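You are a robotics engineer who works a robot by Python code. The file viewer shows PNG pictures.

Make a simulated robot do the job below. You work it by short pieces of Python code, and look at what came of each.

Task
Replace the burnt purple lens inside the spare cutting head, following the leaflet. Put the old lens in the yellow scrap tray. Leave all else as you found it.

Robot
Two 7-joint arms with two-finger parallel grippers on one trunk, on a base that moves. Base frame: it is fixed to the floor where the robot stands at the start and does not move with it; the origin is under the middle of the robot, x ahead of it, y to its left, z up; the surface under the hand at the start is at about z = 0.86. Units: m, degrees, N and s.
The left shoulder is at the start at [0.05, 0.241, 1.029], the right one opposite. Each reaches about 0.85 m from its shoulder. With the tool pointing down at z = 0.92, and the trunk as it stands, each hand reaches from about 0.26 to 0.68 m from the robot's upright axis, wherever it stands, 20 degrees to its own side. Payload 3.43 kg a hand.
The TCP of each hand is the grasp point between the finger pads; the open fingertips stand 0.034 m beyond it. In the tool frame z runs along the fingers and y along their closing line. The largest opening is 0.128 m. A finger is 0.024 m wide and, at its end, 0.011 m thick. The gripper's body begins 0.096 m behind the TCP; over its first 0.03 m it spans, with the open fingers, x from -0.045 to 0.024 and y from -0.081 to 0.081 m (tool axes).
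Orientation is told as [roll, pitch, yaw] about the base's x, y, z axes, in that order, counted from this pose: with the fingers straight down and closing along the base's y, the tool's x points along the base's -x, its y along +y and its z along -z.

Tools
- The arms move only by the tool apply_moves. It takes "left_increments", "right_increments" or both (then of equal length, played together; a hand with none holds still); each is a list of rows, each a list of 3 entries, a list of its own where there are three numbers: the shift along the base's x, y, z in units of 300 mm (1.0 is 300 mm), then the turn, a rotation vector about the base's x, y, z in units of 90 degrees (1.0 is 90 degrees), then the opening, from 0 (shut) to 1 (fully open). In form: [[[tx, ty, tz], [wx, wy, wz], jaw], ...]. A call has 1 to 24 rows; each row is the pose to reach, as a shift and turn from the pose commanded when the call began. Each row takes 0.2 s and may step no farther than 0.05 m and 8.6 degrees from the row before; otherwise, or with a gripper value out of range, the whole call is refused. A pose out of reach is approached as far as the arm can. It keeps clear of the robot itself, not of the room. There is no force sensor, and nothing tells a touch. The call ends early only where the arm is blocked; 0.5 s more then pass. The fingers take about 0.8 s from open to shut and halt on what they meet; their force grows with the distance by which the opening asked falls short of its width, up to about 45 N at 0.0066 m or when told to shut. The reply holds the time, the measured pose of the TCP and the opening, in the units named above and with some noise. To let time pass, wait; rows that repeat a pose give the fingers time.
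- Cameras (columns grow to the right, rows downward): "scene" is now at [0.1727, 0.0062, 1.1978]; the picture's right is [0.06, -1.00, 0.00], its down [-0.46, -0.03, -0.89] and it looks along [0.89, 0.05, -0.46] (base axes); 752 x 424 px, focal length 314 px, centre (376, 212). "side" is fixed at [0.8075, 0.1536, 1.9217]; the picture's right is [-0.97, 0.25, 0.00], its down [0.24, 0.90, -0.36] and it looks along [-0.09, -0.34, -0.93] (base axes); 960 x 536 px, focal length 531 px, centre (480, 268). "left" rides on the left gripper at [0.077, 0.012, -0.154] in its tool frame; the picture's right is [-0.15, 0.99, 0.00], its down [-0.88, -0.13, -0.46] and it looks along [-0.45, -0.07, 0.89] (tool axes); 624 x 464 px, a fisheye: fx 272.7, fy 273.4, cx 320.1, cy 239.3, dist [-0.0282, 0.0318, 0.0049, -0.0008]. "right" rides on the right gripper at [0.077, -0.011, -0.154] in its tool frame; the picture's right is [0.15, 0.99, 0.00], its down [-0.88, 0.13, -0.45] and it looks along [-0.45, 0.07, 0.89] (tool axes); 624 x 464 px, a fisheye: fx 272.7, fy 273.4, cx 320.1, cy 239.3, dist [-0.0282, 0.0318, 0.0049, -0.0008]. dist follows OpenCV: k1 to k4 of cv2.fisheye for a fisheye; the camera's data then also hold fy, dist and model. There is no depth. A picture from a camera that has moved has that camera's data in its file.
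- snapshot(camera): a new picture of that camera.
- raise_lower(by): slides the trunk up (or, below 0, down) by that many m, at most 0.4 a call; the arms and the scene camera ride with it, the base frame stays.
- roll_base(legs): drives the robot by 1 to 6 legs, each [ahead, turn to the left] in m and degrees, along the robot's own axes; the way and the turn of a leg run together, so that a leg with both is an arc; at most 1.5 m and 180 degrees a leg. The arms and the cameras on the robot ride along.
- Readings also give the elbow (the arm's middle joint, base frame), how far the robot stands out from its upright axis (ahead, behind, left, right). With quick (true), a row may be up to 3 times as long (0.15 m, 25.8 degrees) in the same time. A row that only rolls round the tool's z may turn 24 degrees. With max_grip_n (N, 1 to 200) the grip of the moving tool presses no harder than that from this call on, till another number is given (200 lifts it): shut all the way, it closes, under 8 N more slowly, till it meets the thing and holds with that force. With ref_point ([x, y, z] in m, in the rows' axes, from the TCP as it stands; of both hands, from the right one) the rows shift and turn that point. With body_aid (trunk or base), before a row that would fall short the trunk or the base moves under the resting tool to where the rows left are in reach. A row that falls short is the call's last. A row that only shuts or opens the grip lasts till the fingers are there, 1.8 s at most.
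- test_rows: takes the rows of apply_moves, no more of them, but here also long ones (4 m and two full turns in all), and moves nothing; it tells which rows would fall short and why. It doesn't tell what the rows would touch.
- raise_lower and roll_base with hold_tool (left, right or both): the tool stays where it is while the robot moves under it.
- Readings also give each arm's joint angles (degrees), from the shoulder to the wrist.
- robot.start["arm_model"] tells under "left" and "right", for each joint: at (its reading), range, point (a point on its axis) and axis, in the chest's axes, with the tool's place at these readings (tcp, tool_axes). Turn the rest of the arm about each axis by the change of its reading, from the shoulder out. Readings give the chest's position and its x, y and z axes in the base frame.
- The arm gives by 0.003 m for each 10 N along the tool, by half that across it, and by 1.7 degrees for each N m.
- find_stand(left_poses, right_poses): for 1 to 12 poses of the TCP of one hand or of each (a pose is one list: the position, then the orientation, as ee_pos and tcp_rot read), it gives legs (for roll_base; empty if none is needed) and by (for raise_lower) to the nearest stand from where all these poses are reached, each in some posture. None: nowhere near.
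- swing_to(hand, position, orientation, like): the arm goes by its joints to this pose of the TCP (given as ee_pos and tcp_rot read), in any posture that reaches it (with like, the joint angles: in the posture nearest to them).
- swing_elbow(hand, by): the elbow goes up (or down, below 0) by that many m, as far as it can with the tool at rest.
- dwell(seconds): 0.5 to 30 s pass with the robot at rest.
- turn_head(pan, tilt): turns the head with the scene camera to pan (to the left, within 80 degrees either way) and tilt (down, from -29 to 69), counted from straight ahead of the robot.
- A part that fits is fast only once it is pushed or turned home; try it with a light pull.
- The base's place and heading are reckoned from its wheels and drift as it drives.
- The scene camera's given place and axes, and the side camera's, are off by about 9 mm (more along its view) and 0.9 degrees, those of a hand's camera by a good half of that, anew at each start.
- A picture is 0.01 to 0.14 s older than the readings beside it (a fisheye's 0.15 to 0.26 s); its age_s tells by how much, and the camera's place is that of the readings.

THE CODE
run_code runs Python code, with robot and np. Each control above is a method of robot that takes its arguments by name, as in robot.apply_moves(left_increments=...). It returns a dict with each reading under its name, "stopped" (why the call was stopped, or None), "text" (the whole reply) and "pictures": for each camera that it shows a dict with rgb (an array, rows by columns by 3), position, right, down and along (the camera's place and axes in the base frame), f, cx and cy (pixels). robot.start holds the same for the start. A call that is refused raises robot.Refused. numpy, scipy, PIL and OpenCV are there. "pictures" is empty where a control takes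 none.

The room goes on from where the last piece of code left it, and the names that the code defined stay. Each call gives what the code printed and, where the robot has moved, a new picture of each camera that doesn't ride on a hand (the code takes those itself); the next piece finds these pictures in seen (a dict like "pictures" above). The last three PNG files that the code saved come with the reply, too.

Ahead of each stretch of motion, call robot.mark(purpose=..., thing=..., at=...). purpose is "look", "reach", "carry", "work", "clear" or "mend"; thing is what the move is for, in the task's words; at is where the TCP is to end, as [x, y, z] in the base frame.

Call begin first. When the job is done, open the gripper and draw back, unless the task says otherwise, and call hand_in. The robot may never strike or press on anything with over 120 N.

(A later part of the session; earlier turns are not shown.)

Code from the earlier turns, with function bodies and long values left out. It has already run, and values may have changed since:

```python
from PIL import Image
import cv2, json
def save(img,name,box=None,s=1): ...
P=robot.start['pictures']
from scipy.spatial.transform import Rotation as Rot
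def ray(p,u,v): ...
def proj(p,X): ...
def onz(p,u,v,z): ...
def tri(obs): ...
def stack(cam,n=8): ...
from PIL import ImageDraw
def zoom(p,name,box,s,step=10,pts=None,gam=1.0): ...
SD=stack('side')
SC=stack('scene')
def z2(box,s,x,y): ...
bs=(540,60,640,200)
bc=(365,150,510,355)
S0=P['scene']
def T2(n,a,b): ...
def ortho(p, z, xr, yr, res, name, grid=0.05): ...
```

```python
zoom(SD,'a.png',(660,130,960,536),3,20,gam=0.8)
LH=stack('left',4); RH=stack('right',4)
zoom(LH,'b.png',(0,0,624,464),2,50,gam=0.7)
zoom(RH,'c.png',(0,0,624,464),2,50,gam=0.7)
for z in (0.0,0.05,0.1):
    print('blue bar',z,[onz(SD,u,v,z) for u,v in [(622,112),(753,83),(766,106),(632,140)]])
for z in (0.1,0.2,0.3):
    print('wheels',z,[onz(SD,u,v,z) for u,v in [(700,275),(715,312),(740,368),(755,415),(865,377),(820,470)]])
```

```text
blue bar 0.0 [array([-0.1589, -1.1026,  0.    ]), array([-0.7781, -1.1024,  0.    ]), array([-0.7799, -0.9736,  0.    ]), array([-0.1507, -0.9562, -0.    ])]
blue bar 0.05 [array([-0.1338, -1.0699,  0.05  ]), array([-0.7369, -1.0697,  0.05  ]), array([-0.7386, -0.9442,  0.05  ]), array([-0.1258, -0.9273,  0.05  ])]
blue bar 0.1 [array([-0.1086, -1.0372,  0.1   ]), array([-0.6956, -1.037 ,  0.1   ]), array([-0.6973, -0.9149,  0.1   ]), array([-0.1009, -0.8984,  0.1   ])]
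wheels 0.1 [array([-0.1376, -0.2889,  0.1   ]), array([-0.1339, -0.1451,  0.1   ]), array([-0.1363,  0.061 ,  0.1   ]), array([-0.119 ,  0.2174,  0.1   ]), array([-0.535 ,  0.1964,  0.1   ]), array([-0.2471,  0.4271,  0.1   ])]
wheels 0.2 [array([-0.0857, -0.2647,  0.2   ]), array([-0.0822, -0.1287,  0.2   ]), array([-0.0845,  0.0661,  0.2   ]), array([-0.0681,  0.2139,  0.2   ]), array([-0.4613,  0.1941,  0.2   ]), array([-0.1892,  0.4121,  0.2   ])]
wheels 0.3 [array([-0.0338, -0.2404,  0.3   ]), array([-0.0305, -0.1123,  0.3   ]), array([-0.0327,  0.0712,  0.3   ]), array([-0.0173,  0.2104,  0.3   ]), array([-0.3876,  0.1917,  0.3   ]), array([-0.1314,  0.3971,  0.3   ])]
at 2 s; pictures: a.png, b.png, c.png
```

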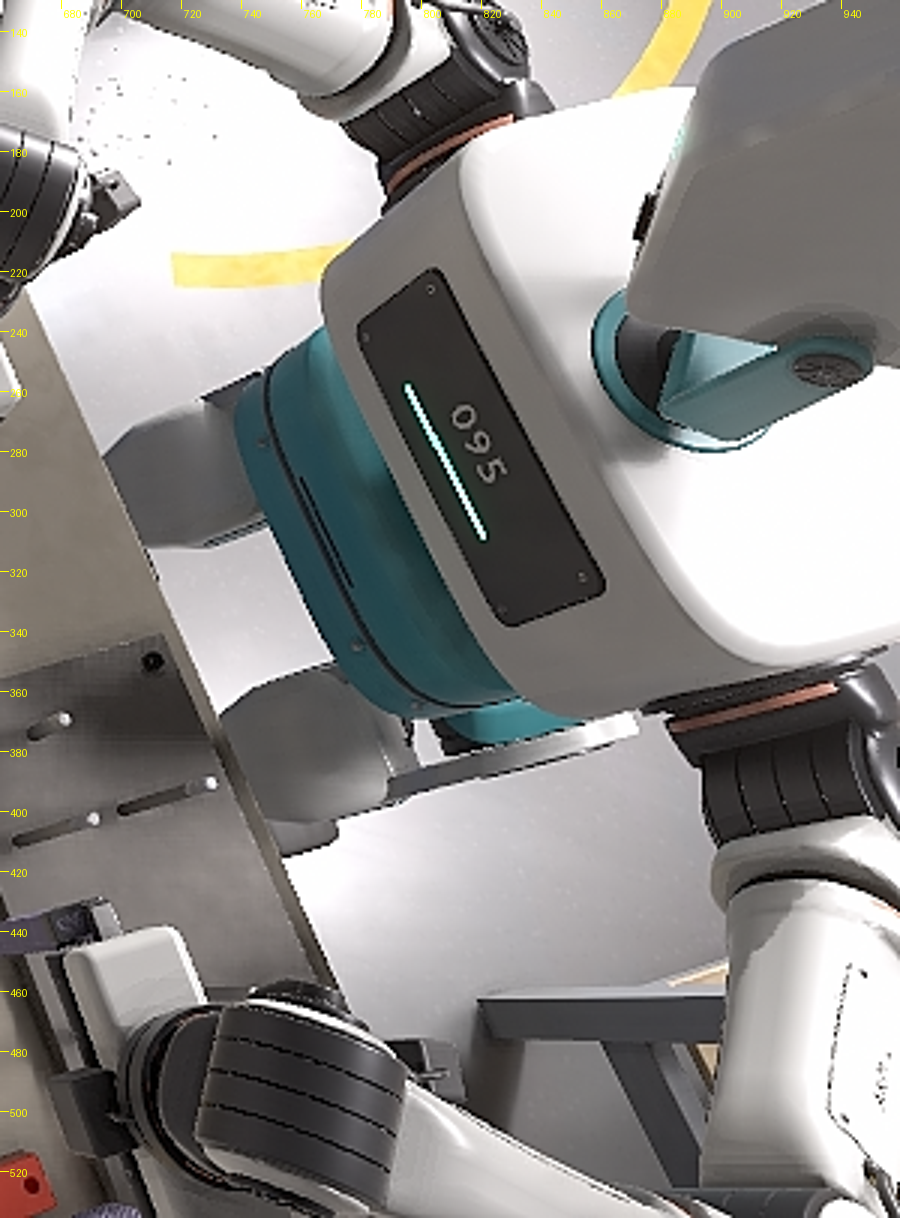

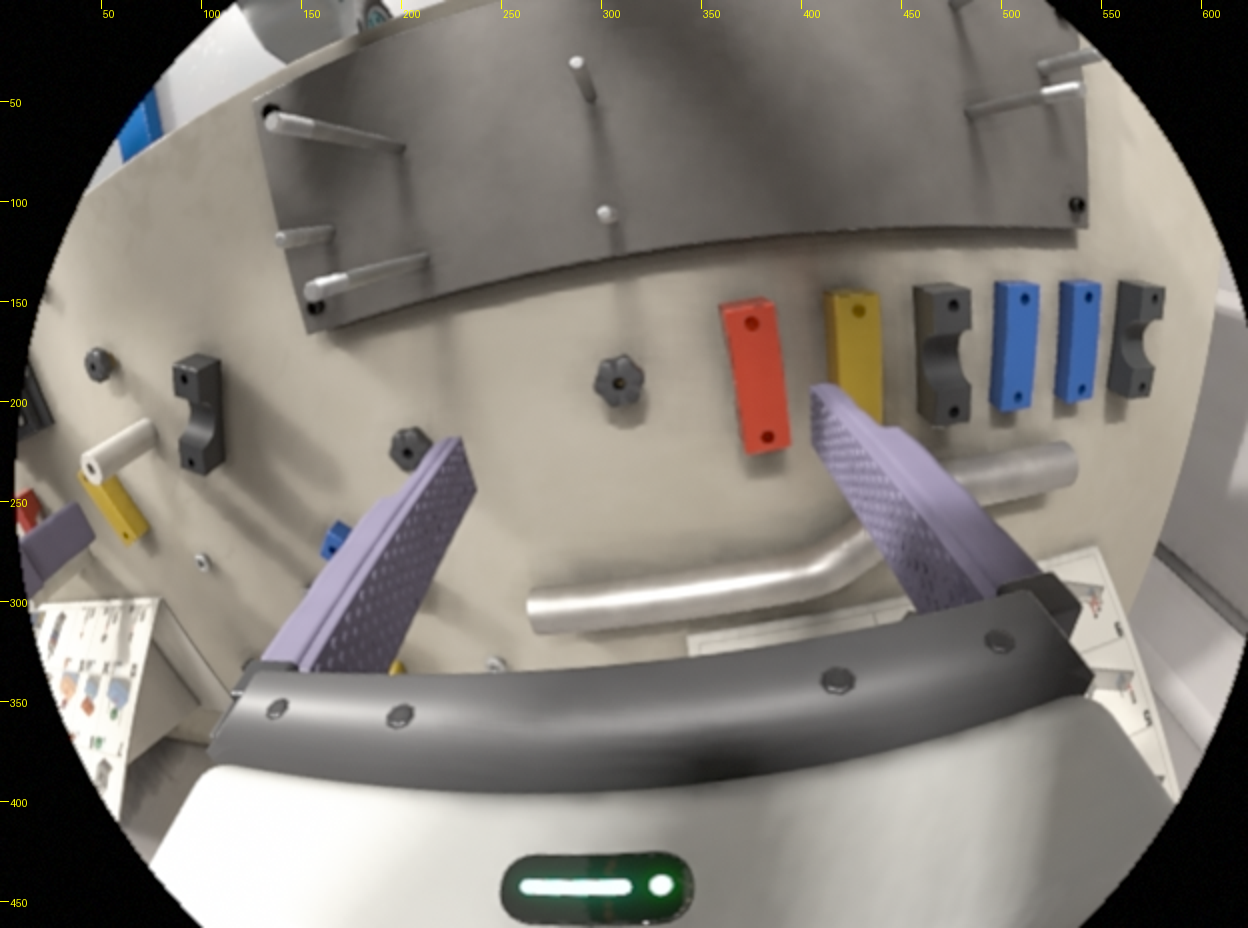

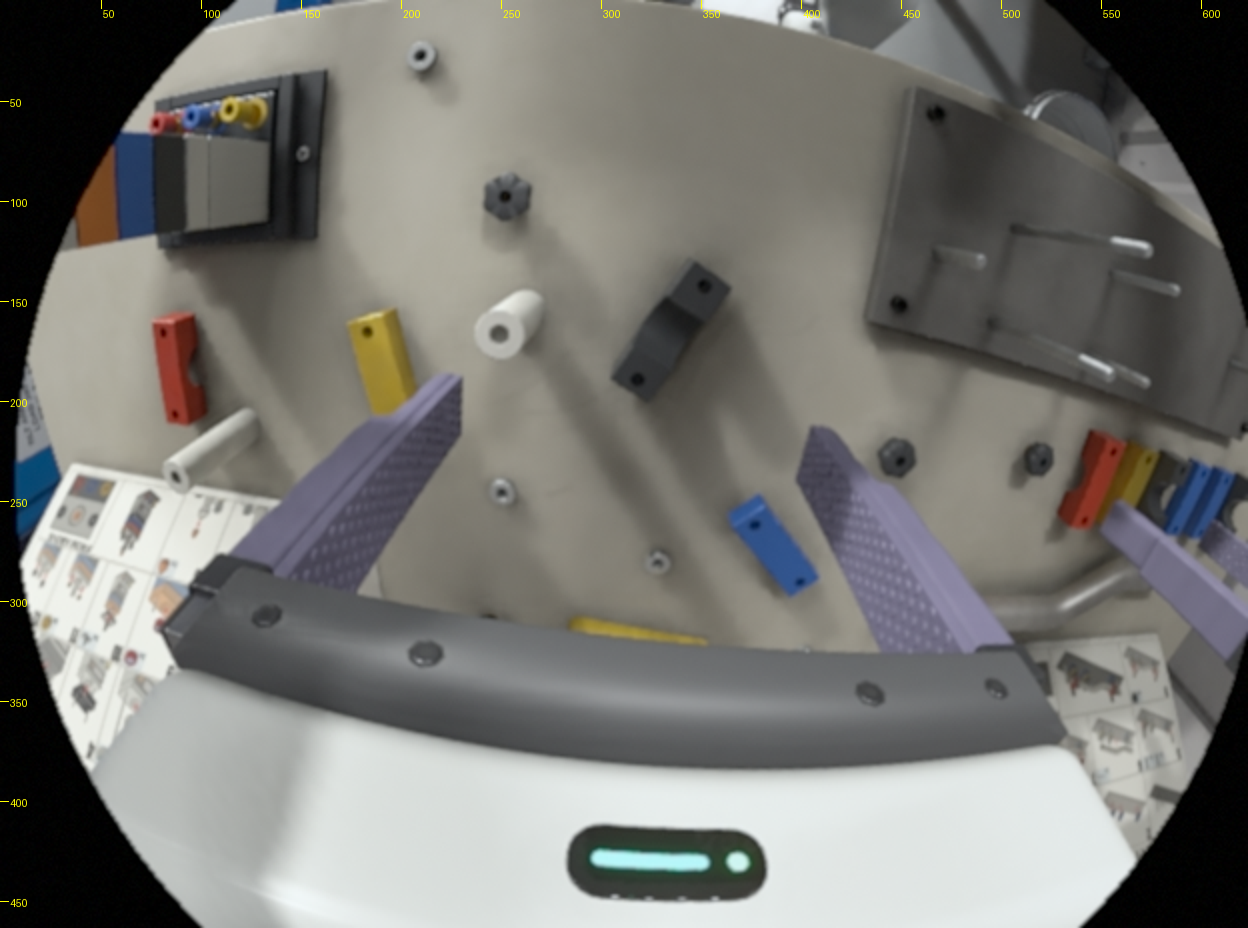

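```python
bx=(660,130,960,536)
def sym(a,b):
    a=z2(bx,3,*a); b=z2(bx,3,*b)
    best=min(np.arange(0,1.3,0.005),key=lambda z:abs(onz(SD,*a,z)[1]+onz(SD,*b,z)[1]))
    return onz(SD,*a,best),onz(SD,*b,best)
print('teal screws',sym((263,440),(357,646)))
print('teal slot',sym((302,478),(352,586)))
print('display lower screws',sym((366,337),(503,610)))
print('display upper screws',sym((430,289),(582,578)))
print('knees inner',sym((210,545),(290,675)))
print('knees outer',sym((205,400),(390,800)))
for z in (0.7,0.75,0.8):
    print(z,[onz(SD,*z2(bx,3,*a),z)[:2] for a in [(235,420),(250,500),(300,610),(350,690),(400,715),(320,330)]])
AM=robot.start['arm_model']
def fk(h,q):
    m=AM[h]; R=np.eye(3); t=np.zeros(3); pts=[]; axs=[]
    for i in range(7):
        a=np.array(m['axis'][i]); a/=np.linalg.norm(a); p=np.array(m['point'][i])
        pts.append(R@p+t); axs.append(R@a)
        Ri=Rot.from_rotvec(a*np.radians(q[i]-m['at'][i])).as_matrix()
        t=R@(p-Ri@p)+t; R=R@Ri
    return R@np.array(m['tcp'])+t, R@np.array(m['tool_axes']).T, np.array(pts), np.array(axs)
R0=np.diag([-1.,1,-1])
def Rrpy(rpy): return Rot.from_euler('xyz',rpy,degrees=True).as_matrix()@R0
from scipy.optimize import least_squares
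def ik(h,pos,rpy,base=(0,0,0,1.028),q0=None,marg=3):
    Rb=Rot.from_euler('z',base[2],degrees=True).as_matrix()
    p=Rb.T@(np.array(pos)-np.array([base[0],base[1],base[3]])); Rt=Rb.T@Rrpy(rpy)
    rg=np.array(AM[h]['range']); lo=rg[:,0]+marg; hi=rg[:,1]-marg
    q0=np.clip(AM[h]['at'] if q0 is None else q0,lo+.01,hi-.01)
    def f(q):
        a,R,_,_=fk(h,q)
        return np.r_[(a-p)*1000,Rot.from_matrix(R@Rt.T).as_rotvec()*300,(q-q0)*0.003]
    s=least_squares(f,q0,bounds=(lo,hi),max_nfev=60)
    e=f(s.x); pts=fk(h,s.x)[2]
    return s.x,np.linalg.norm(e[:6]),Rb@pts[3]+np.array([base[0],base[1],base[3]])
for h in ('left','right'):
    _,_,pts,_=fk(h,AM[h]['at']); print(h,np.linalg.norm(pts[3]-pts[1]),np.linalg.norm(pts[5]-pts[3]))
```

```text
teal screws (array([ 0.1607, -0.0766,  0.86  ]), array([0.1622, 0.076 , 0.86  ]))
teal slot (array([ 0.1588, -0.0398,  0.88  ]), array([0.1594, 0.0391, 0.88  ]))
display lower screws (array([ 0.1644, -0.0896,  1.015 ]), array([0.1648, 0.0892, 1.015 ]))
display upper screws (array([ 0.1647, -0.0893,  1.085 ]), array([0.1647, 0.0889, 1.085 ]))
knees inner (array([ 0.0628, -0.0629,  0.555 ]), array([0.0442, 0.0624, 0.555 ]))
knees outer (array([ 0.0391, -0.1797,  0.605 ]), array([0.0377, 0.1801, 0.605 ]))
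0.7 [array([ 0.0781, -0.1332]), array([ 0.0952, -0.0666]), array([0.0955, 0.0268]), array([0.0855, 0.0944]), array([0.057 , 0.1217]), array([-0.0246, -0.1897])]
0.75 [array([ 0.1079, -0.1214]), array([ 0.1244, -0.0576]), array([0.1246, 0.032 ]), array([0.1151, 0.0969]), array([0.0877, 0.123 ]), array([ 0.0095, -0.1756])]
0.8 [array([ 0.1378, -0.1097]), array([ 0.1535, -0.0486]), array([0.1538, 0.0372]), array([0.1446, 0.0993]), array([0.1184, 0.1243]), array([ 0.0436, -0.1616])]
left 0.31065250683038115 0.30063782197188693
right 0.31065347253813214 0.30061836271259285
at 2 s; pictures: none, as the robot has not moved
```

```python
def sh(h,b):
    s=0.241 if h=='left' else -0.241; c,n=np.cos(np.radians(b[2])),np.sin(np.radians(b[2]))
    return np.array([b[0]+0.05*c-s*n,b[1]+0.05*n+s*c,b[3]])
def wd(h,b,p): return np.linalg.norm(np.array(p)+[0,0,0.236]-sh(h,b))
for b in [(0.07,0,-45,1.13),(0.07,-0.03,-45,1.13),(0.07,-0.03,-55,1.13),(0.08,-0.05,-55,1.13),(0.07,0.0,-60,1.13),(0.07,-0.07,-45,1.13),(0.08,-0.1,-30,1.13)]:
    print(b,'L lens %.3f tray %.3f head %.3f | R head %.3f  A %.3f B %.3f C %.3f'%(wd('left',b,(0.901,0.142,0.895)),wd('left',b,(0.81,-0.08,0.9)),wd('left',b,(0.412,-0.435,1.03)),
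      wd('right',b,(0.412,-0.435,1.14)),wd('right',b,(0.35,-0.62,0.895)),wd('right',b,(0.35,-0.70,0.895)),wd('right',b,(0.35,-0.1,0.895))))
def chk(h,b,L):
    q=None
    for pos,rpy in L:
        q,e,el=ik(h,pos,rpy,b,q); print('  ',h,pos,rpy,'err %.1f'%e,np.round(q),np.round(el,2))
for zt in (1.13,1.18,1.22):
    b=(0.07,-0.03,-48,zt); print(b)
    chk('right',b,[((0.412,-0.40,1.16),(0,0,-90)),((0.412,-0.435,1.02),(0,0,-90)),((0.412,-0.435,1.2),(0,0,-90)),((0.35,-0.62,0.895),(0,0,-90)),((0.35,-0.1,0.895),(0,0,-90)),((0.33,-0.2,0.895),(0,0,-90))])
    chk('left',b,[((0.412,-0.435,1.03),(0,0,-90)),((0.412,-0.435,1.12),(0,0,-90)),((0.81,-0.08,0.9),(0,0,-45)),((0.901,0.142,0.895),(0,0,0))])
```

```text
(0.07, 0, -45, 1.13) L lens 0.625 tray 0.576 head 0.602 | R head 0.584  A 0.586 B 0.645 C 0.428
(0.07, -0.03, -45, 1.13) L lens 0.626 tray 0.565 head 0.573 | R head 0.573  A 0.566 B 0.623 C 0.437
(0.07, -0.03, -55, 1.13) L lens 0.610 tray 0.535 head 0.533 | R head 0.610  A 0.608 B 0.665 C 0.462
(0.08, -0.05, -55, 1.13) L lens 0.602 tray 0.520 head 0.512 | R head 0.595  A 0.588 B 0.644 C 0.457
(0.07, 0.0, -60, 1.13) L lens 0.601 tray 0.530 head 0.541 | R head 0.641  A 0.650 B 0.709 C 0.468
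(0.07, -0.07, -45, 1.13) L lens 0.630 tray 0.554 head 0.536 | R head 0.560  A 0.539 B 0.594 C 0.451
(0.08, -0.1, -30, 1.13) L lens 0.660 tray 0.589 head 0.562 | R head 0.488  A 0.450 B 0.505 C 0.419
(0.07, -0.03, -48, 1.13)
   right (0.412, -0.4, 1.16) (0, 0, -90) err 0.0 [119.  -4. -87.  43. -70. 111. -86.] [ 0.13 -0.4   1.28]
   right (0.412, -0.435, 1.02) (0, 0, -90) err 0.0 [106.   6. -92.  62. -76.  97. -82.] [ 0.12 -0.46  1.21]
   right (0.412, -0.435, 1.2) (0, 0, -90) err 1.9 [ 130.  -17. -144.   16.  -19.  112. -110.] [ 0.16 -0.34  1.3 ]
   right (0.35, -0.62, 0.895) (0, 0, -90) err 0.0 [ 108.    8. -144.   45.  -39.   72. -118.] [ 0.1  -0.47  1.21]
   right (0.35, -0.1, 0.895) (0, 0, -90) err 0.0 [103. -19. -97.  94. -79.  78. -26.] [ 0.2  -0.35  1.19]
   right (0.33, -0.2, 0.895) (0, 0, -90) err 0.0 [ 103.   -2. -100.  104.  -80.   77.  -34.] [ 0.15 -0.43  1.19]
   left (0.412, -0.435, 1.03) (0, 0, -90) err 0.0 [ 104.   -1.  -86.   54.  -81.  101. -166.] [ 0.47 -0.15  1.21]
   left (0.412, -0.435, 1.12) (0, 0, -90) err 7.8 [ 109.   -5.  -75.   44.  -86.  112. -169.] [ 0.44 -0.15  1.24]
   left (0.81, -0.08, 0.9) (0, 0, -45) err 24.7 [  93.   61.  -95.   66.  -90.   88. -169.] [0.59 0.14 1.14]
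   left (0.901, 0.142, 0.895) (0, 0, 0) err 15.6 [  91.   66.  -91.   28.  -90.   88. -169.] [0.58 0.17 1.13]
(0.07, -0.03, -48, 1.18)
   right (0.412, -0.4, 1.16) (0, 0, -90) err 0.0 [115.   1. -88.  55. -71. 105. -81.] [ 0.13 -0.43  1.31]
   right (0.412, -0.435, 1.02) (0, 0, -90) err 0.0 [102.   7. -95.  65. -78.  92. -80.] [ 0.11 -0.47  1.24]
   right (0.412, -0.435, 1.2) (0, 0, -90) err 0.0 [118.  -3. -88.  39. -72. 111. -92.] [ 0.13 -0.41  1.32]
   right (0.35, -0.62, 0.895) (0, 0, -90) err 0.0 [  88.   16.  -99.   44.  -84.   82. -110.] [ 0.08 -0.5   1.17]
   right (0.35, -0.1, 0.895) (0, 0, -90) err 0.0 [ 81. -18. -93.  93. -99.  90. -26.] [ 0.2  -0.36  1.13]
   right (0.33, -0.2, 0.895) (0, 0, -90) err 0.0 [ 82.  -1. -93. 103. -98.  89. -33.] [ 0.15 -0.44  1.14]
   left (0.412, -0.435, 1.03) (0, 0, -90) err 0.0 [ 100.    1.  -90.   59.  -81.   95. -164.] [ 0.48 -0.14  1.24]
   left (0.412, -0.435, 1.12) (0, 0, -90) err 0.0 [ 108.   -3.  -85.   49.  -79.  105. -168.] [ 0.45 -0.15  1.28]
   left (0.81, -0.08, 0.9) (0, 0, -45) err 24.6 [  88.   60.  -96.   66.  -90.   82. -169.] [0.59 0.14 1.17]
   left (0.901, 0.142, 0.895) (0, 0, 0) err 16.9 [  80.   65.  -84.   28.  -90.   83. -169.] [0.58 0.17 1.16]
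(0.07, -0.03, -48, 1.22)
   right (0.412, -0.4, 1.16) (0, 0, -90) err 0.0 [111.   3. -90.  61. -72. 101. -78.] [ 0.12 -0.44  1.33]
   right (0.412, -0.435, 1.02) (0, 0, -90) err 0.0 [ 98.   8. -97.  67. -80.  88. -79.] [ 0.11 -0.47  1.26]
   right (0.412, -0.435, 1.2) (0, 0, -90) err 0.0 [113.   1. -86.  49. -75. 108. -87.] [ 0.13 -0.43  1.34]
   right (0.35, -0.62, 0.895) (0, 0, -90) err 0.0 [  83.   15.  -96.   41.  -89.   80. -111.] [ 0.08 -0.49  1.18]
   right (0.35, -0.1, 0.895) (0, 0, -90) err 0.0 [  75.  -18.  -96.   92. -105.   89.  -27.] [ 0.2  -0.36  1.14]
   right (0.33, -0.2, 0.895) (0, 0, -90) err 0.0 [  77.   -1.  -95.  102. -104.   88.  -35.] [ 0.14 -0.44  1.15]
   left (0.412, -0.435, 1.03) (0, 0, -90) err 0.0 [  97.    2.  -92.   61.  -83.   92. -163.] [ 0.48 -0.14  1.25]
   left (0.412, -0.435, 1.12) (0, 0, -90) err 0.0 [ 105.   -1.  -88.   54.  -79.  100. -166.] [ 0.46 -0.14  1.3 ]
   left (0.81, -0.08, 0.9) (0, 0, -45) err 25.7 [  84.   59.  -97.   64.  -90.   76. -169.] [0.59 0.14 1.2 ]
   left (0.901, 0.142, 0.895) (0, 0, 0) err 20.0 [  73.   64.  -79.   27.  -90.   79. -169.] [0.58 0.17 1.18]
at 2 s; pictures: none, as the robot has not moved
```

```python
robot.mark(purpose="reach", thing="spare cutting head (raise the trunk to working height)", at=[0.496,-0.111,1.21])
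r=robot.raise_lower(by=0.14)
print(r['text'])
SD2=stack('side',4); SC2=stack('scene',6); RH2=stack('right',4); LH2=stack('left',4)
zoom(SD2,'a.png',(660,130,960,536),3,20,gam=0.8)
zoom(SC2,'b.png',(230,150,520,424),4,20)
zoom(RH2,'c.png',(0,0,624,464),2,50,gam=0.7)
```

```text
t: 3.8
left_ee_pos: [0.5133, 0.2593, 1.1825]
left_tcp_rot: [0.0, 0.0, 0.0]
left_opening: 0.1281
left_joint angles: [116.5, 35.7, -86.4, 68.8, -75.7, 115.1, -142.9]
left_elbow: [0.2831, 0.4038, 1.2872]
right_ee_pos: [0.4963, -0.1118, 1.2095]
right_tcp_rot: [0.1, -0.1, -0.1]
right_opening: 0.128
right_joint angles: [117.5, 17.2, -82.0, 63.6, -71.9, 115.2, -127.5]
right_elbow: [0.3141, -0.3151, 1.3104]
trunk travel left (down, up): [-0.34, 0.061]
robot x, y, heading: [-0.0007, 0.0014, -0.1]
stands out: [0.56, 0.28, 0.469, 0.381]
chest position: [0.0003, -0.001, 1.169]
chest axes: [[1.0, 0.0, -0.0002], [0.0, 1.0, 0.0], [0.0002, 0.0, 1.0]]
head pan, tilt: [-42.0, 24.0]
at 4 s; pictures: scene, side, a.png, b.png, c.png
```

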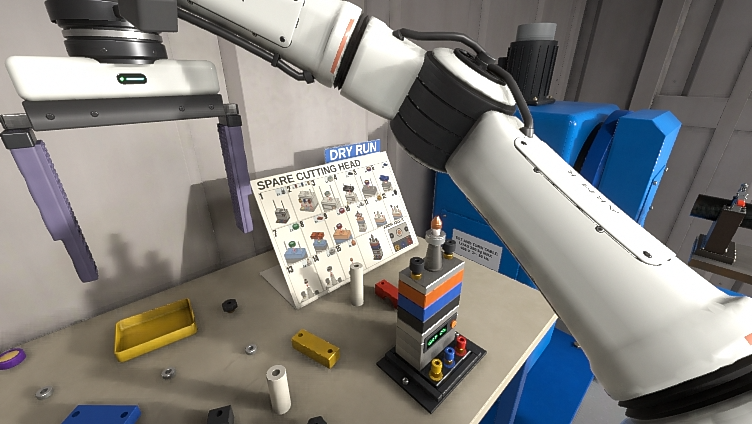

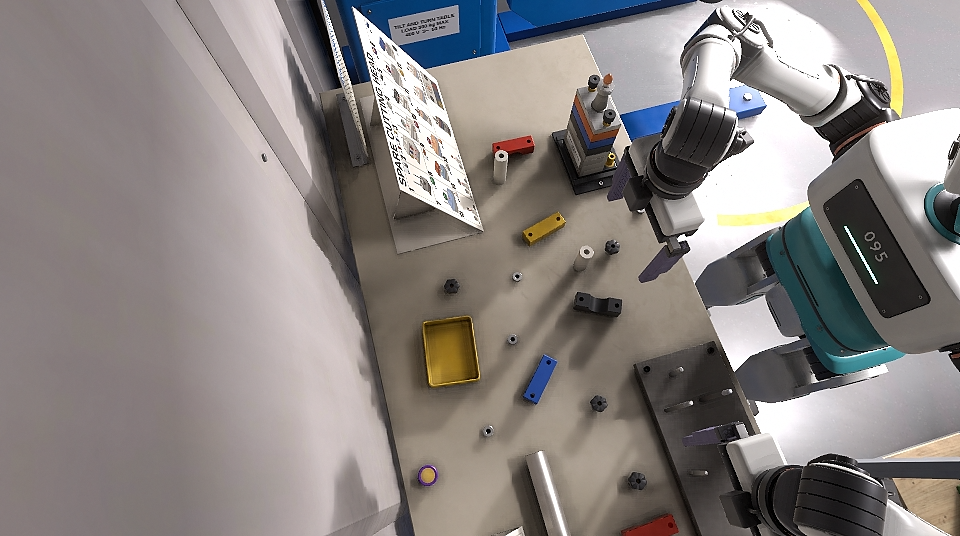

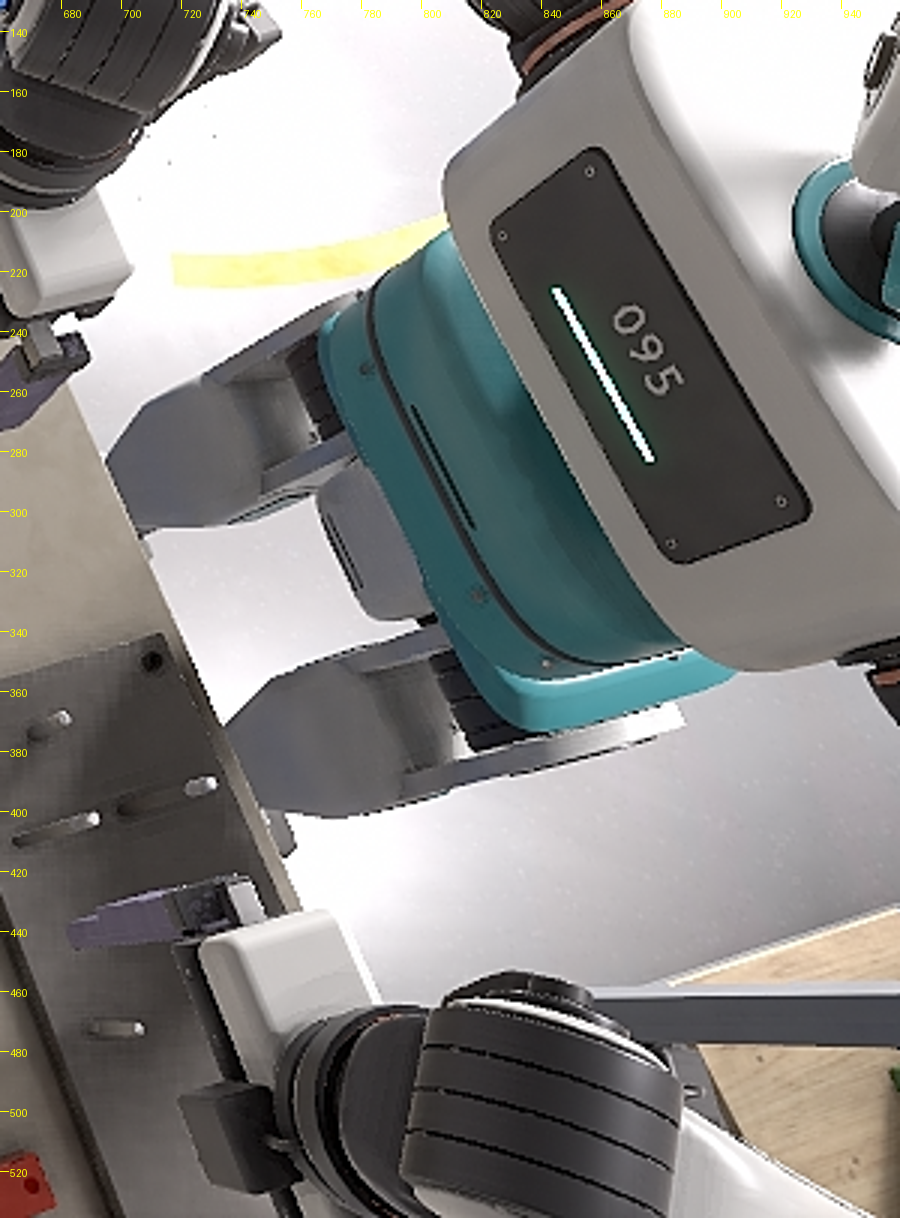

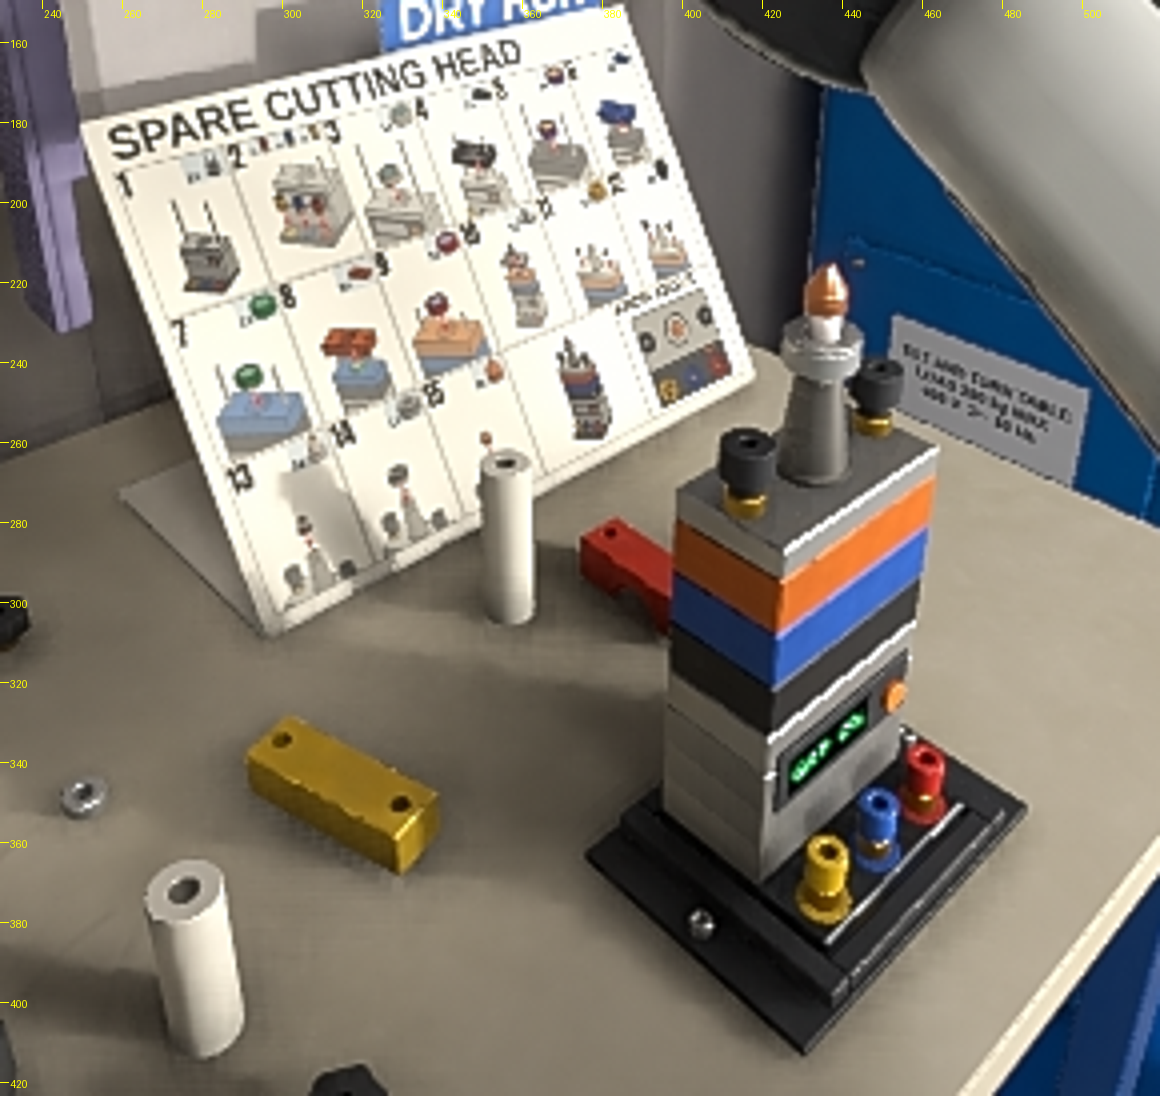

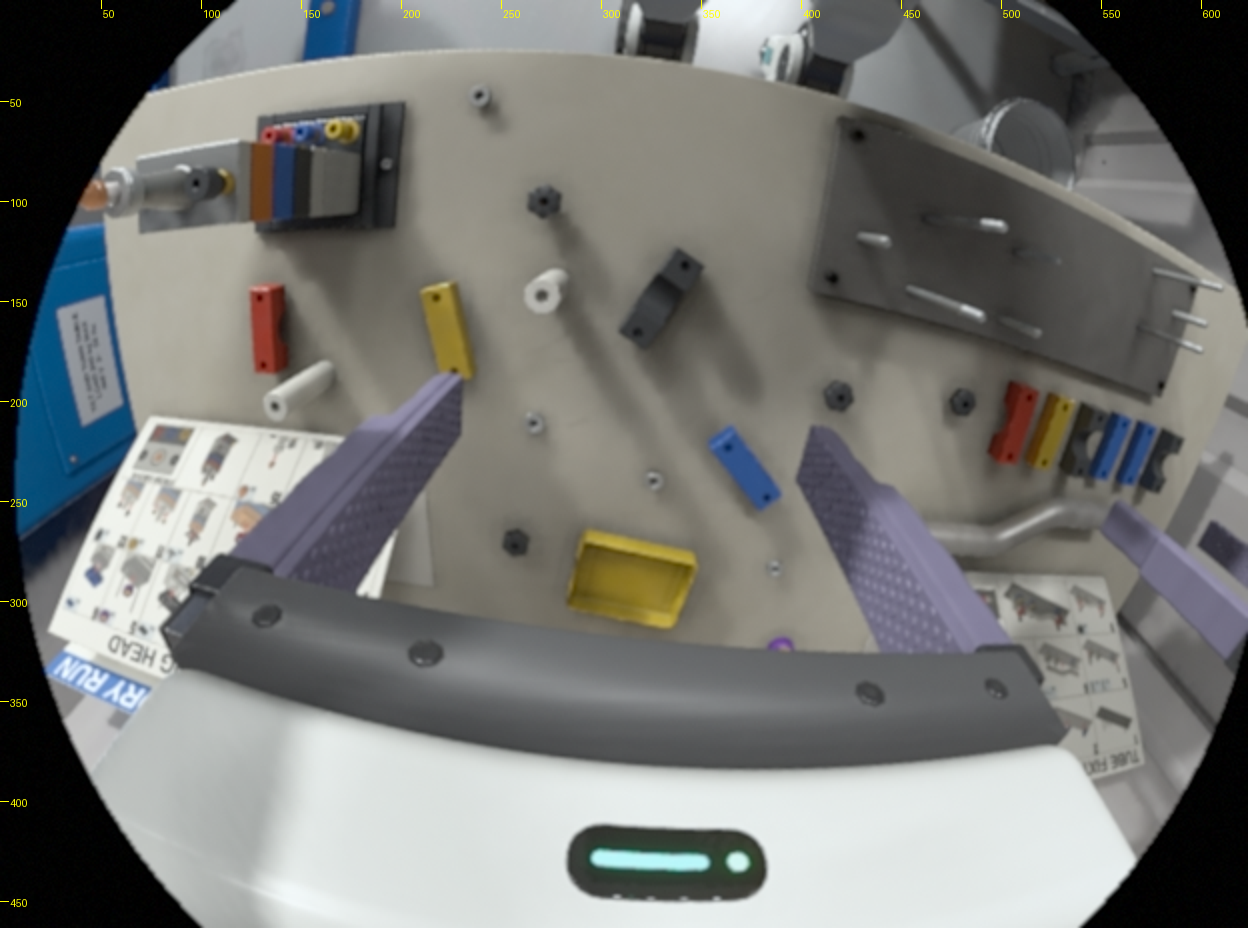

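```python
print('teal screws',sym((366,368),(478,596)))
print('teal low corner',sym((321,350),(515,725)))
print('grey belly',sym((322,505),(362,590)))
print('thigh fork outer',sym((205,380),(415,770)))
print('thigh fork inner',sym((262,455),(345,655)))
print('hip rear',sym((362,290),(678,705)))
b2=(230,150,520,424)
def T3(n,a,b):
    X,res=tri([(SD,*z2(bs,8,*a)),(SC2,*z2(b2,4,*b))]); print(n,X,res); return X
T3('near knob top',(560,430),(746,440)); T3('far knob top',(438,150),(882,366)); T3('nozzle tip',(561,108),(828,265))
T3('top plate corner (-x,+y)',(648,515),(784,555));T3('top plate corner (+x,+y)',(437,566),(678,490))
zoom(S0,'a.png',(200,0,460,220),4,20,gam=0.9)
zoom(SD,'b.png',(200,0,480,536),2,20,gam=0.7)
zoom(SC2,'c.png',(0,100,300,400),3,20,gam=0.8)
```

```text
teal screws (array([ 0.1563, -0.0767,  0.99  ]), array([0.1575, 0.0759, 0.99  ]))
teal low corner (array([ 0.0366, -0.1513,  0.78  ]), array([0.03 , 0.151, 0.78 ]))
grey belly (array([ 0.0975, -0.0333,  0.79  ]), array([0.0977, 0.0338, 0.79  ]))
thigh fork outer (array([ 0.1079, -0.1628,  0.735 ]), array([0.0862, 0.1623, 0.735 ]))
thigh fork inner (array([ 0.136 , -0.0767,  0.81  ]), array([0.1429, 0.0761, 0.81  ]))
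hip rear (array([ 0.0405, -0.1664,  0.86  ]), array([-0.027 ,  0.1665,  0.86  ]))
near knob top [ 0.4115 -0.3941  1.0825] [0.0036 0.0036]
far knob top [ 0.4119 -0.4814  1.0815] [0.0027 0.0027]
nozzle tip [ 0.4113 -0.437   1.1438] [0.0037 0.0037]
top plate corner (-x,+y) [ 0.3832 -0.3867  1.0487] [0.0041 0.0041]
top plate corner (+x,+y) [ 0.4381 -0.3854  1.0499] [0.0036 0.0036]
at 4 s; pictures: a.png, b.png, c.png
```

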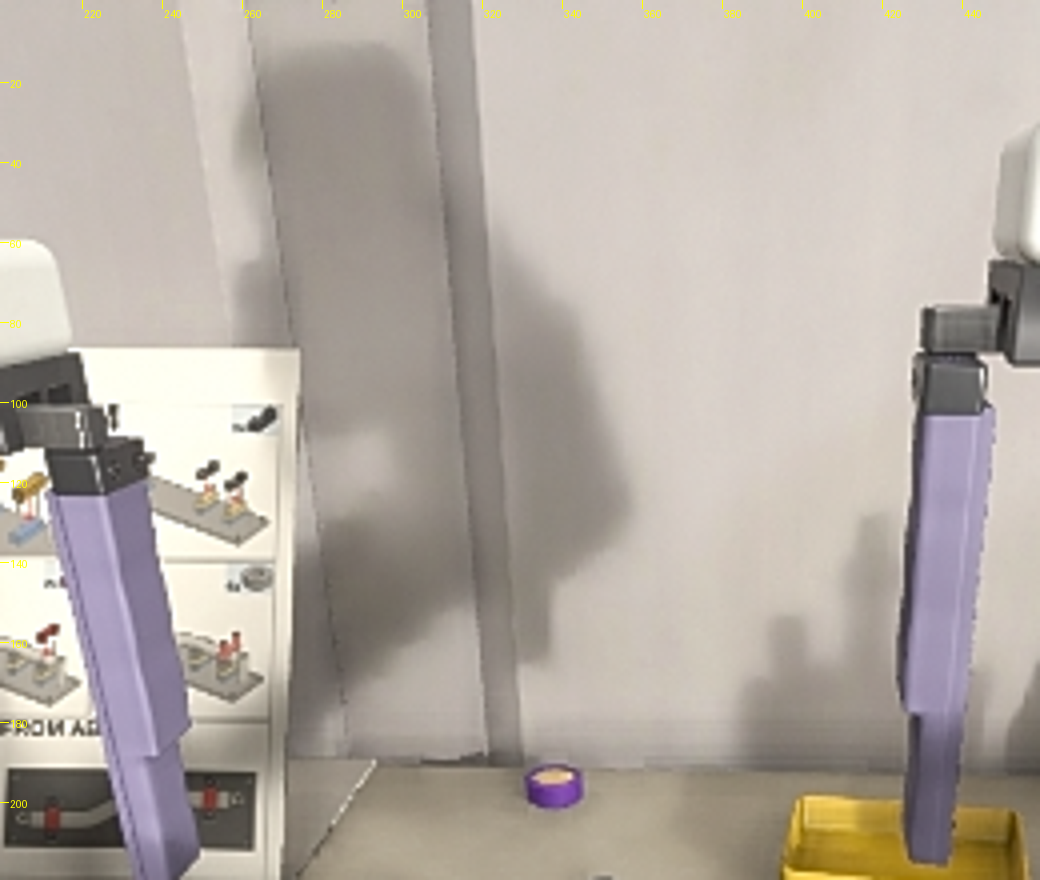

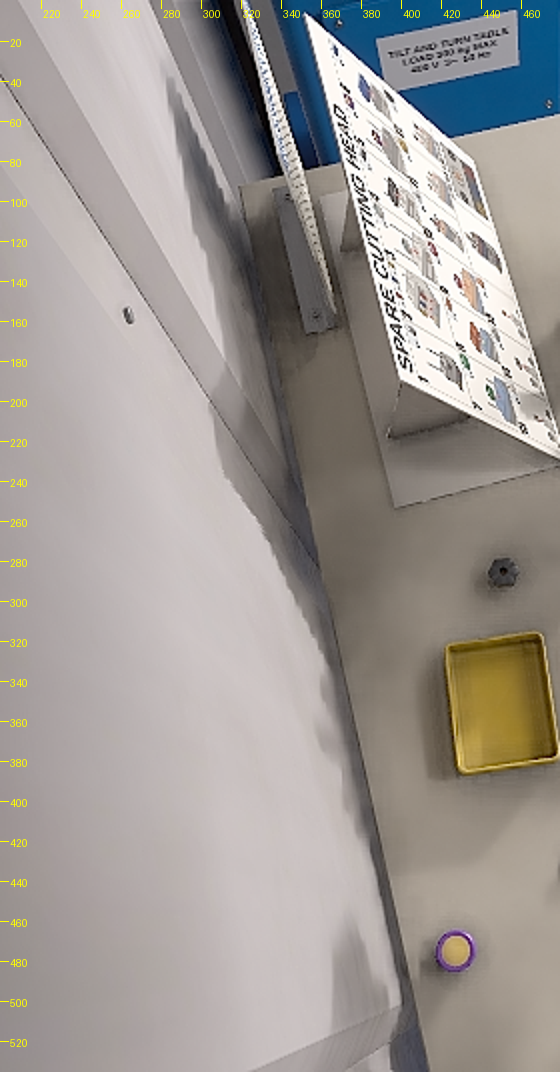

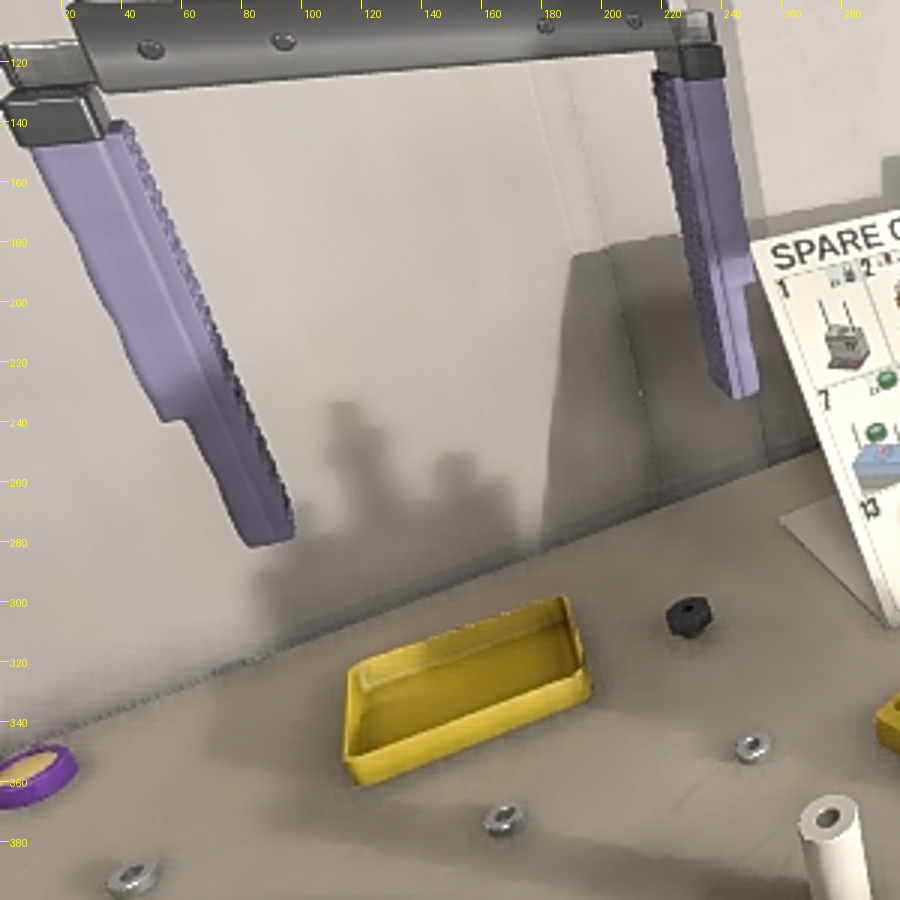

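```python
print('wall screw',tri([(SD,263.5,157),(SC2,213,230)]))
print('pipe leaflet corners',onz(S0,294,190,0.86),onz(S0,270,221,0.86))
ST={'r':r}
def state():
    return ST['r']
def pose(h):
    r=ST['r']; return np.array(r[h+'_ee_pos']),Rrpy(r[h+'_tcp_rot'])
def show(r,hs=('left','right')):
    print('t',r['t'],'stopped',r['stopped'],'base',r['robot x, y, heading'],'chest',r['chest position'])
    for h in hs: print(' ',h,r[h+'_ee_pos'],r[h+'_tcp_rot'],'open',r[h+'_opening'],r[h+'_joint angles'],'elbow',r[h+'_elbow'])
robot.mark(purpose="reach", thing="spare cutting head (working stand; left hand kept clear of the nozzle)", at=[0.453,0.40,1.183])
rows=[[[-0.06*s/0.3,0.14*s/0.3,0],[0,0,0],1.0] for s in (0.15,0.42,0.7,0.92,1.0)]
print(robot.test_rows(left_increments=rows)['text'])
r=robot.apply_moves(left_increments=rows); ST['r']=r; show(r)
```

```text
wall screw (array([ 1.0356, -0.3514,  1.0252]), array([0.1279, 0.1279]))
pipe leaflet corners [0.949  0.2771 0.86  ] [0.7725 0.2793 0.86  ]
every row is in reach
t 5.3 stopped None base [-0.0007, 0.0014, -0.1] chest [0.0, -0.0011, 1.1692]
  left [0.4512, 0.3982, 1.1843] [-0.1, -0.1, -0.1] open 0.1281 [130.2, 56.2, -102.4, 78.0, -72.2, 115.1, -156.7] elbow [0.1979, 0.4894, 1.287]
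  right [0.4959, -0.1119, 1.21] [0.1, -0.1, -0.1] open 0.128 [117.6, 17.1, -82.0, 63.6, -71.9, 115.2, -127.5] elbow [0.3141, -0.3151, 1.3104]
at 5 s; pictures: scene, side
```

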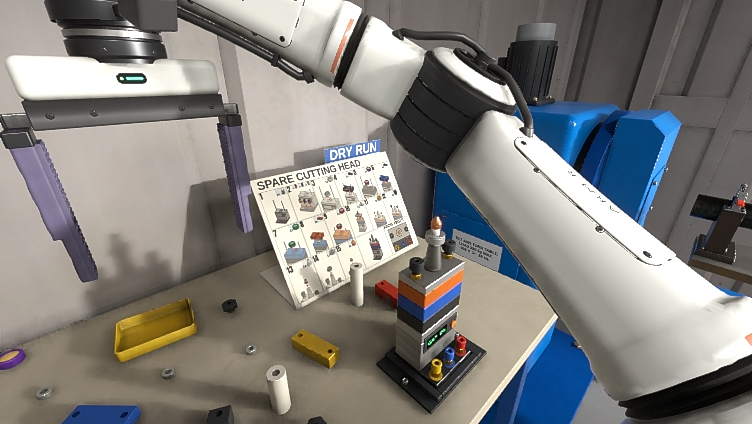

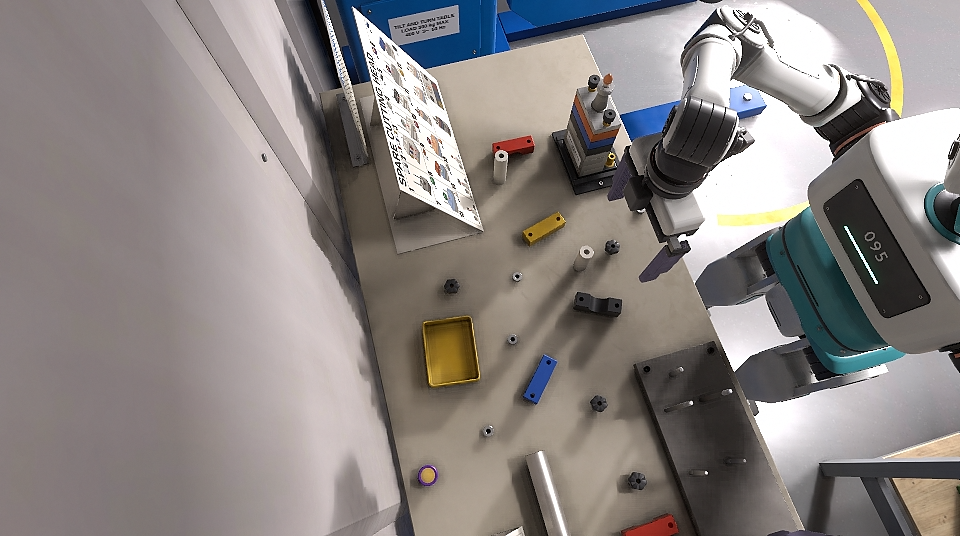

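```python
robot.mark(purpose="reach", thing="spare cutting head (drive to the working stand)", at=[0.312,-0.574,1.21])
r=robot.roll_base(legs=[[0,-71],[0.149,0],[0,25]]); ST['r']=r; show(r); print(r['stands out'])
if not r['stopped']:
    r=robot.turn_head(pan=4,tilt=45); ST['r']=r; show(r)
```

```text
t 11.3 stopped None base [0.0479, -0.1393, -45.9] chest [0.0493, -0.1396, 1.17]
  left [0.65, -0.1876, 1.1842] [-0.1, 0.0, -45.7] open 0.1281 [129.9, 56.1, -102.2, 77.9, -72.3, 115.2, -156.5] elbow [0.5381, 0.0561, 1.2868]
  right [0.3147, -0.573, 1.2099] [0.1, -0.1, -45.8] open 0.128 [117.5, 17.0, -82.0, 63.4, -71.9, 115.2, -127.6] elbow [0.0465, -0.5866, 1.3117]
[0.543, 0.28, 0.55, 0.38]
t 12.9 stopped None base [0.0479, -0.1393, -45.9] chest [0.0492, -0.1397, 1.17]
  left [0.6499, -0.1876, 1.1843] [-0.1, 0.0, -45.7] open 0.1281 [129.9, 56.1, -102.2, 77.9, -72.3, 115.2, -156.5] elbow [0.5381, 0.0561, 1.2868]
  right [0.3147, -0.5731, 1.2097] [0.1, -0.1, -45.8] open 0.128 [117.5, 17.0, -82.0, 63.4, -71.9, 115.3, -127.6] elbow [0.0465, -0.5866, 1.3117]
at 13 s; pictures: scene, side
```

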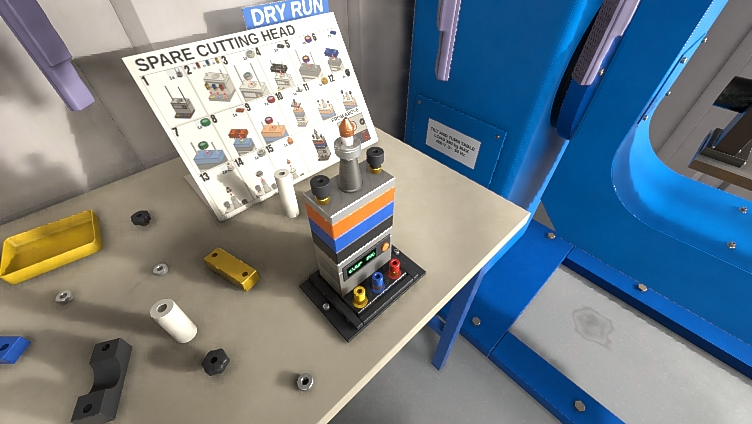

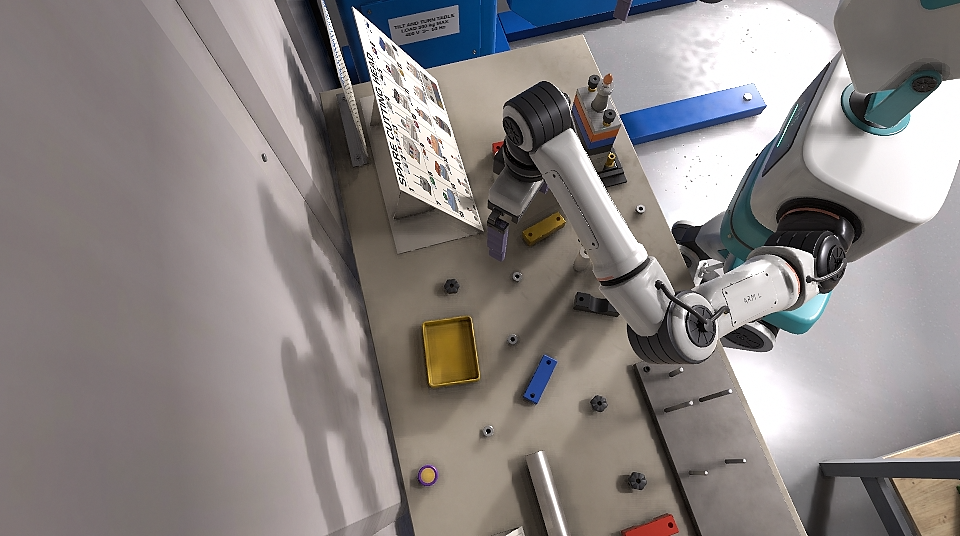

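```python
SD3=stack('side',6); SC3=stack('scene',10); RH3=stack('right',8); LH3=stack('left',8)
R3=ST['r']
for p in (SC3,RH3,LH3): print({a:b for a,b in p.items() if a!='rgb'})
zoom(SC3,'a.png',(115,0,395,230),5,0)
zoom(RH3,'b.png',(0,0,624,464),2,50,gam=0.7)
zoom(LH3,'c.png',(0,0,624,464),2,50,gam=0.8)
```

```text
{'position': array([ 0.1653, -0.2505,  1.3078]), 'right': array([-0.6673, -0.7448,  0.    ]), 'down': array([-0.5274,  0.4726, -0.7061]), 'along': array([ 0.5259, -0.4712, -0.7081]), 'f': 313.7, 'cx': 376.0, 'cy': 212.0, 'age_s': 0.037}
{'position': array([ 0.2527, -0.5278,  1.3643]), 'right': array([0.6086, 0.7934, 0.0023]), 'down': array([ 0.7053, -0.5424,  0.4564]), 'along': array([ 0.3634, -0.2762, -0.8897]), 'f': 272.7, 'cx': 320.1, 'cy': 239.3, 'fy': 273.4, 'dist': array([-0.0282,  0.0318,  0.0049, -0.0008]), 'model': 'fisheye', 'age_s': 0.225}
{'position': array([ 0.6048, -0.1226,  1.3371]), 'right': array([ 0.8111,  0.5848, -0.001 ]), 'down': array([ 0.5206, -0.7212,  0.457 ]), 'along': array([ 0.2666, -0.3712, -0.8895]), 'f': 272.7, 'cx': 320.1, 'cy': 239.3, 'fy': 273.4, 'dist': array([-0.0282,  0.0318,  0.0049, -0.0008]), 'model': 'fisheye', 'age_s': 0.183}
at 13 s; pictures: a.png, b.png, c.png
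```

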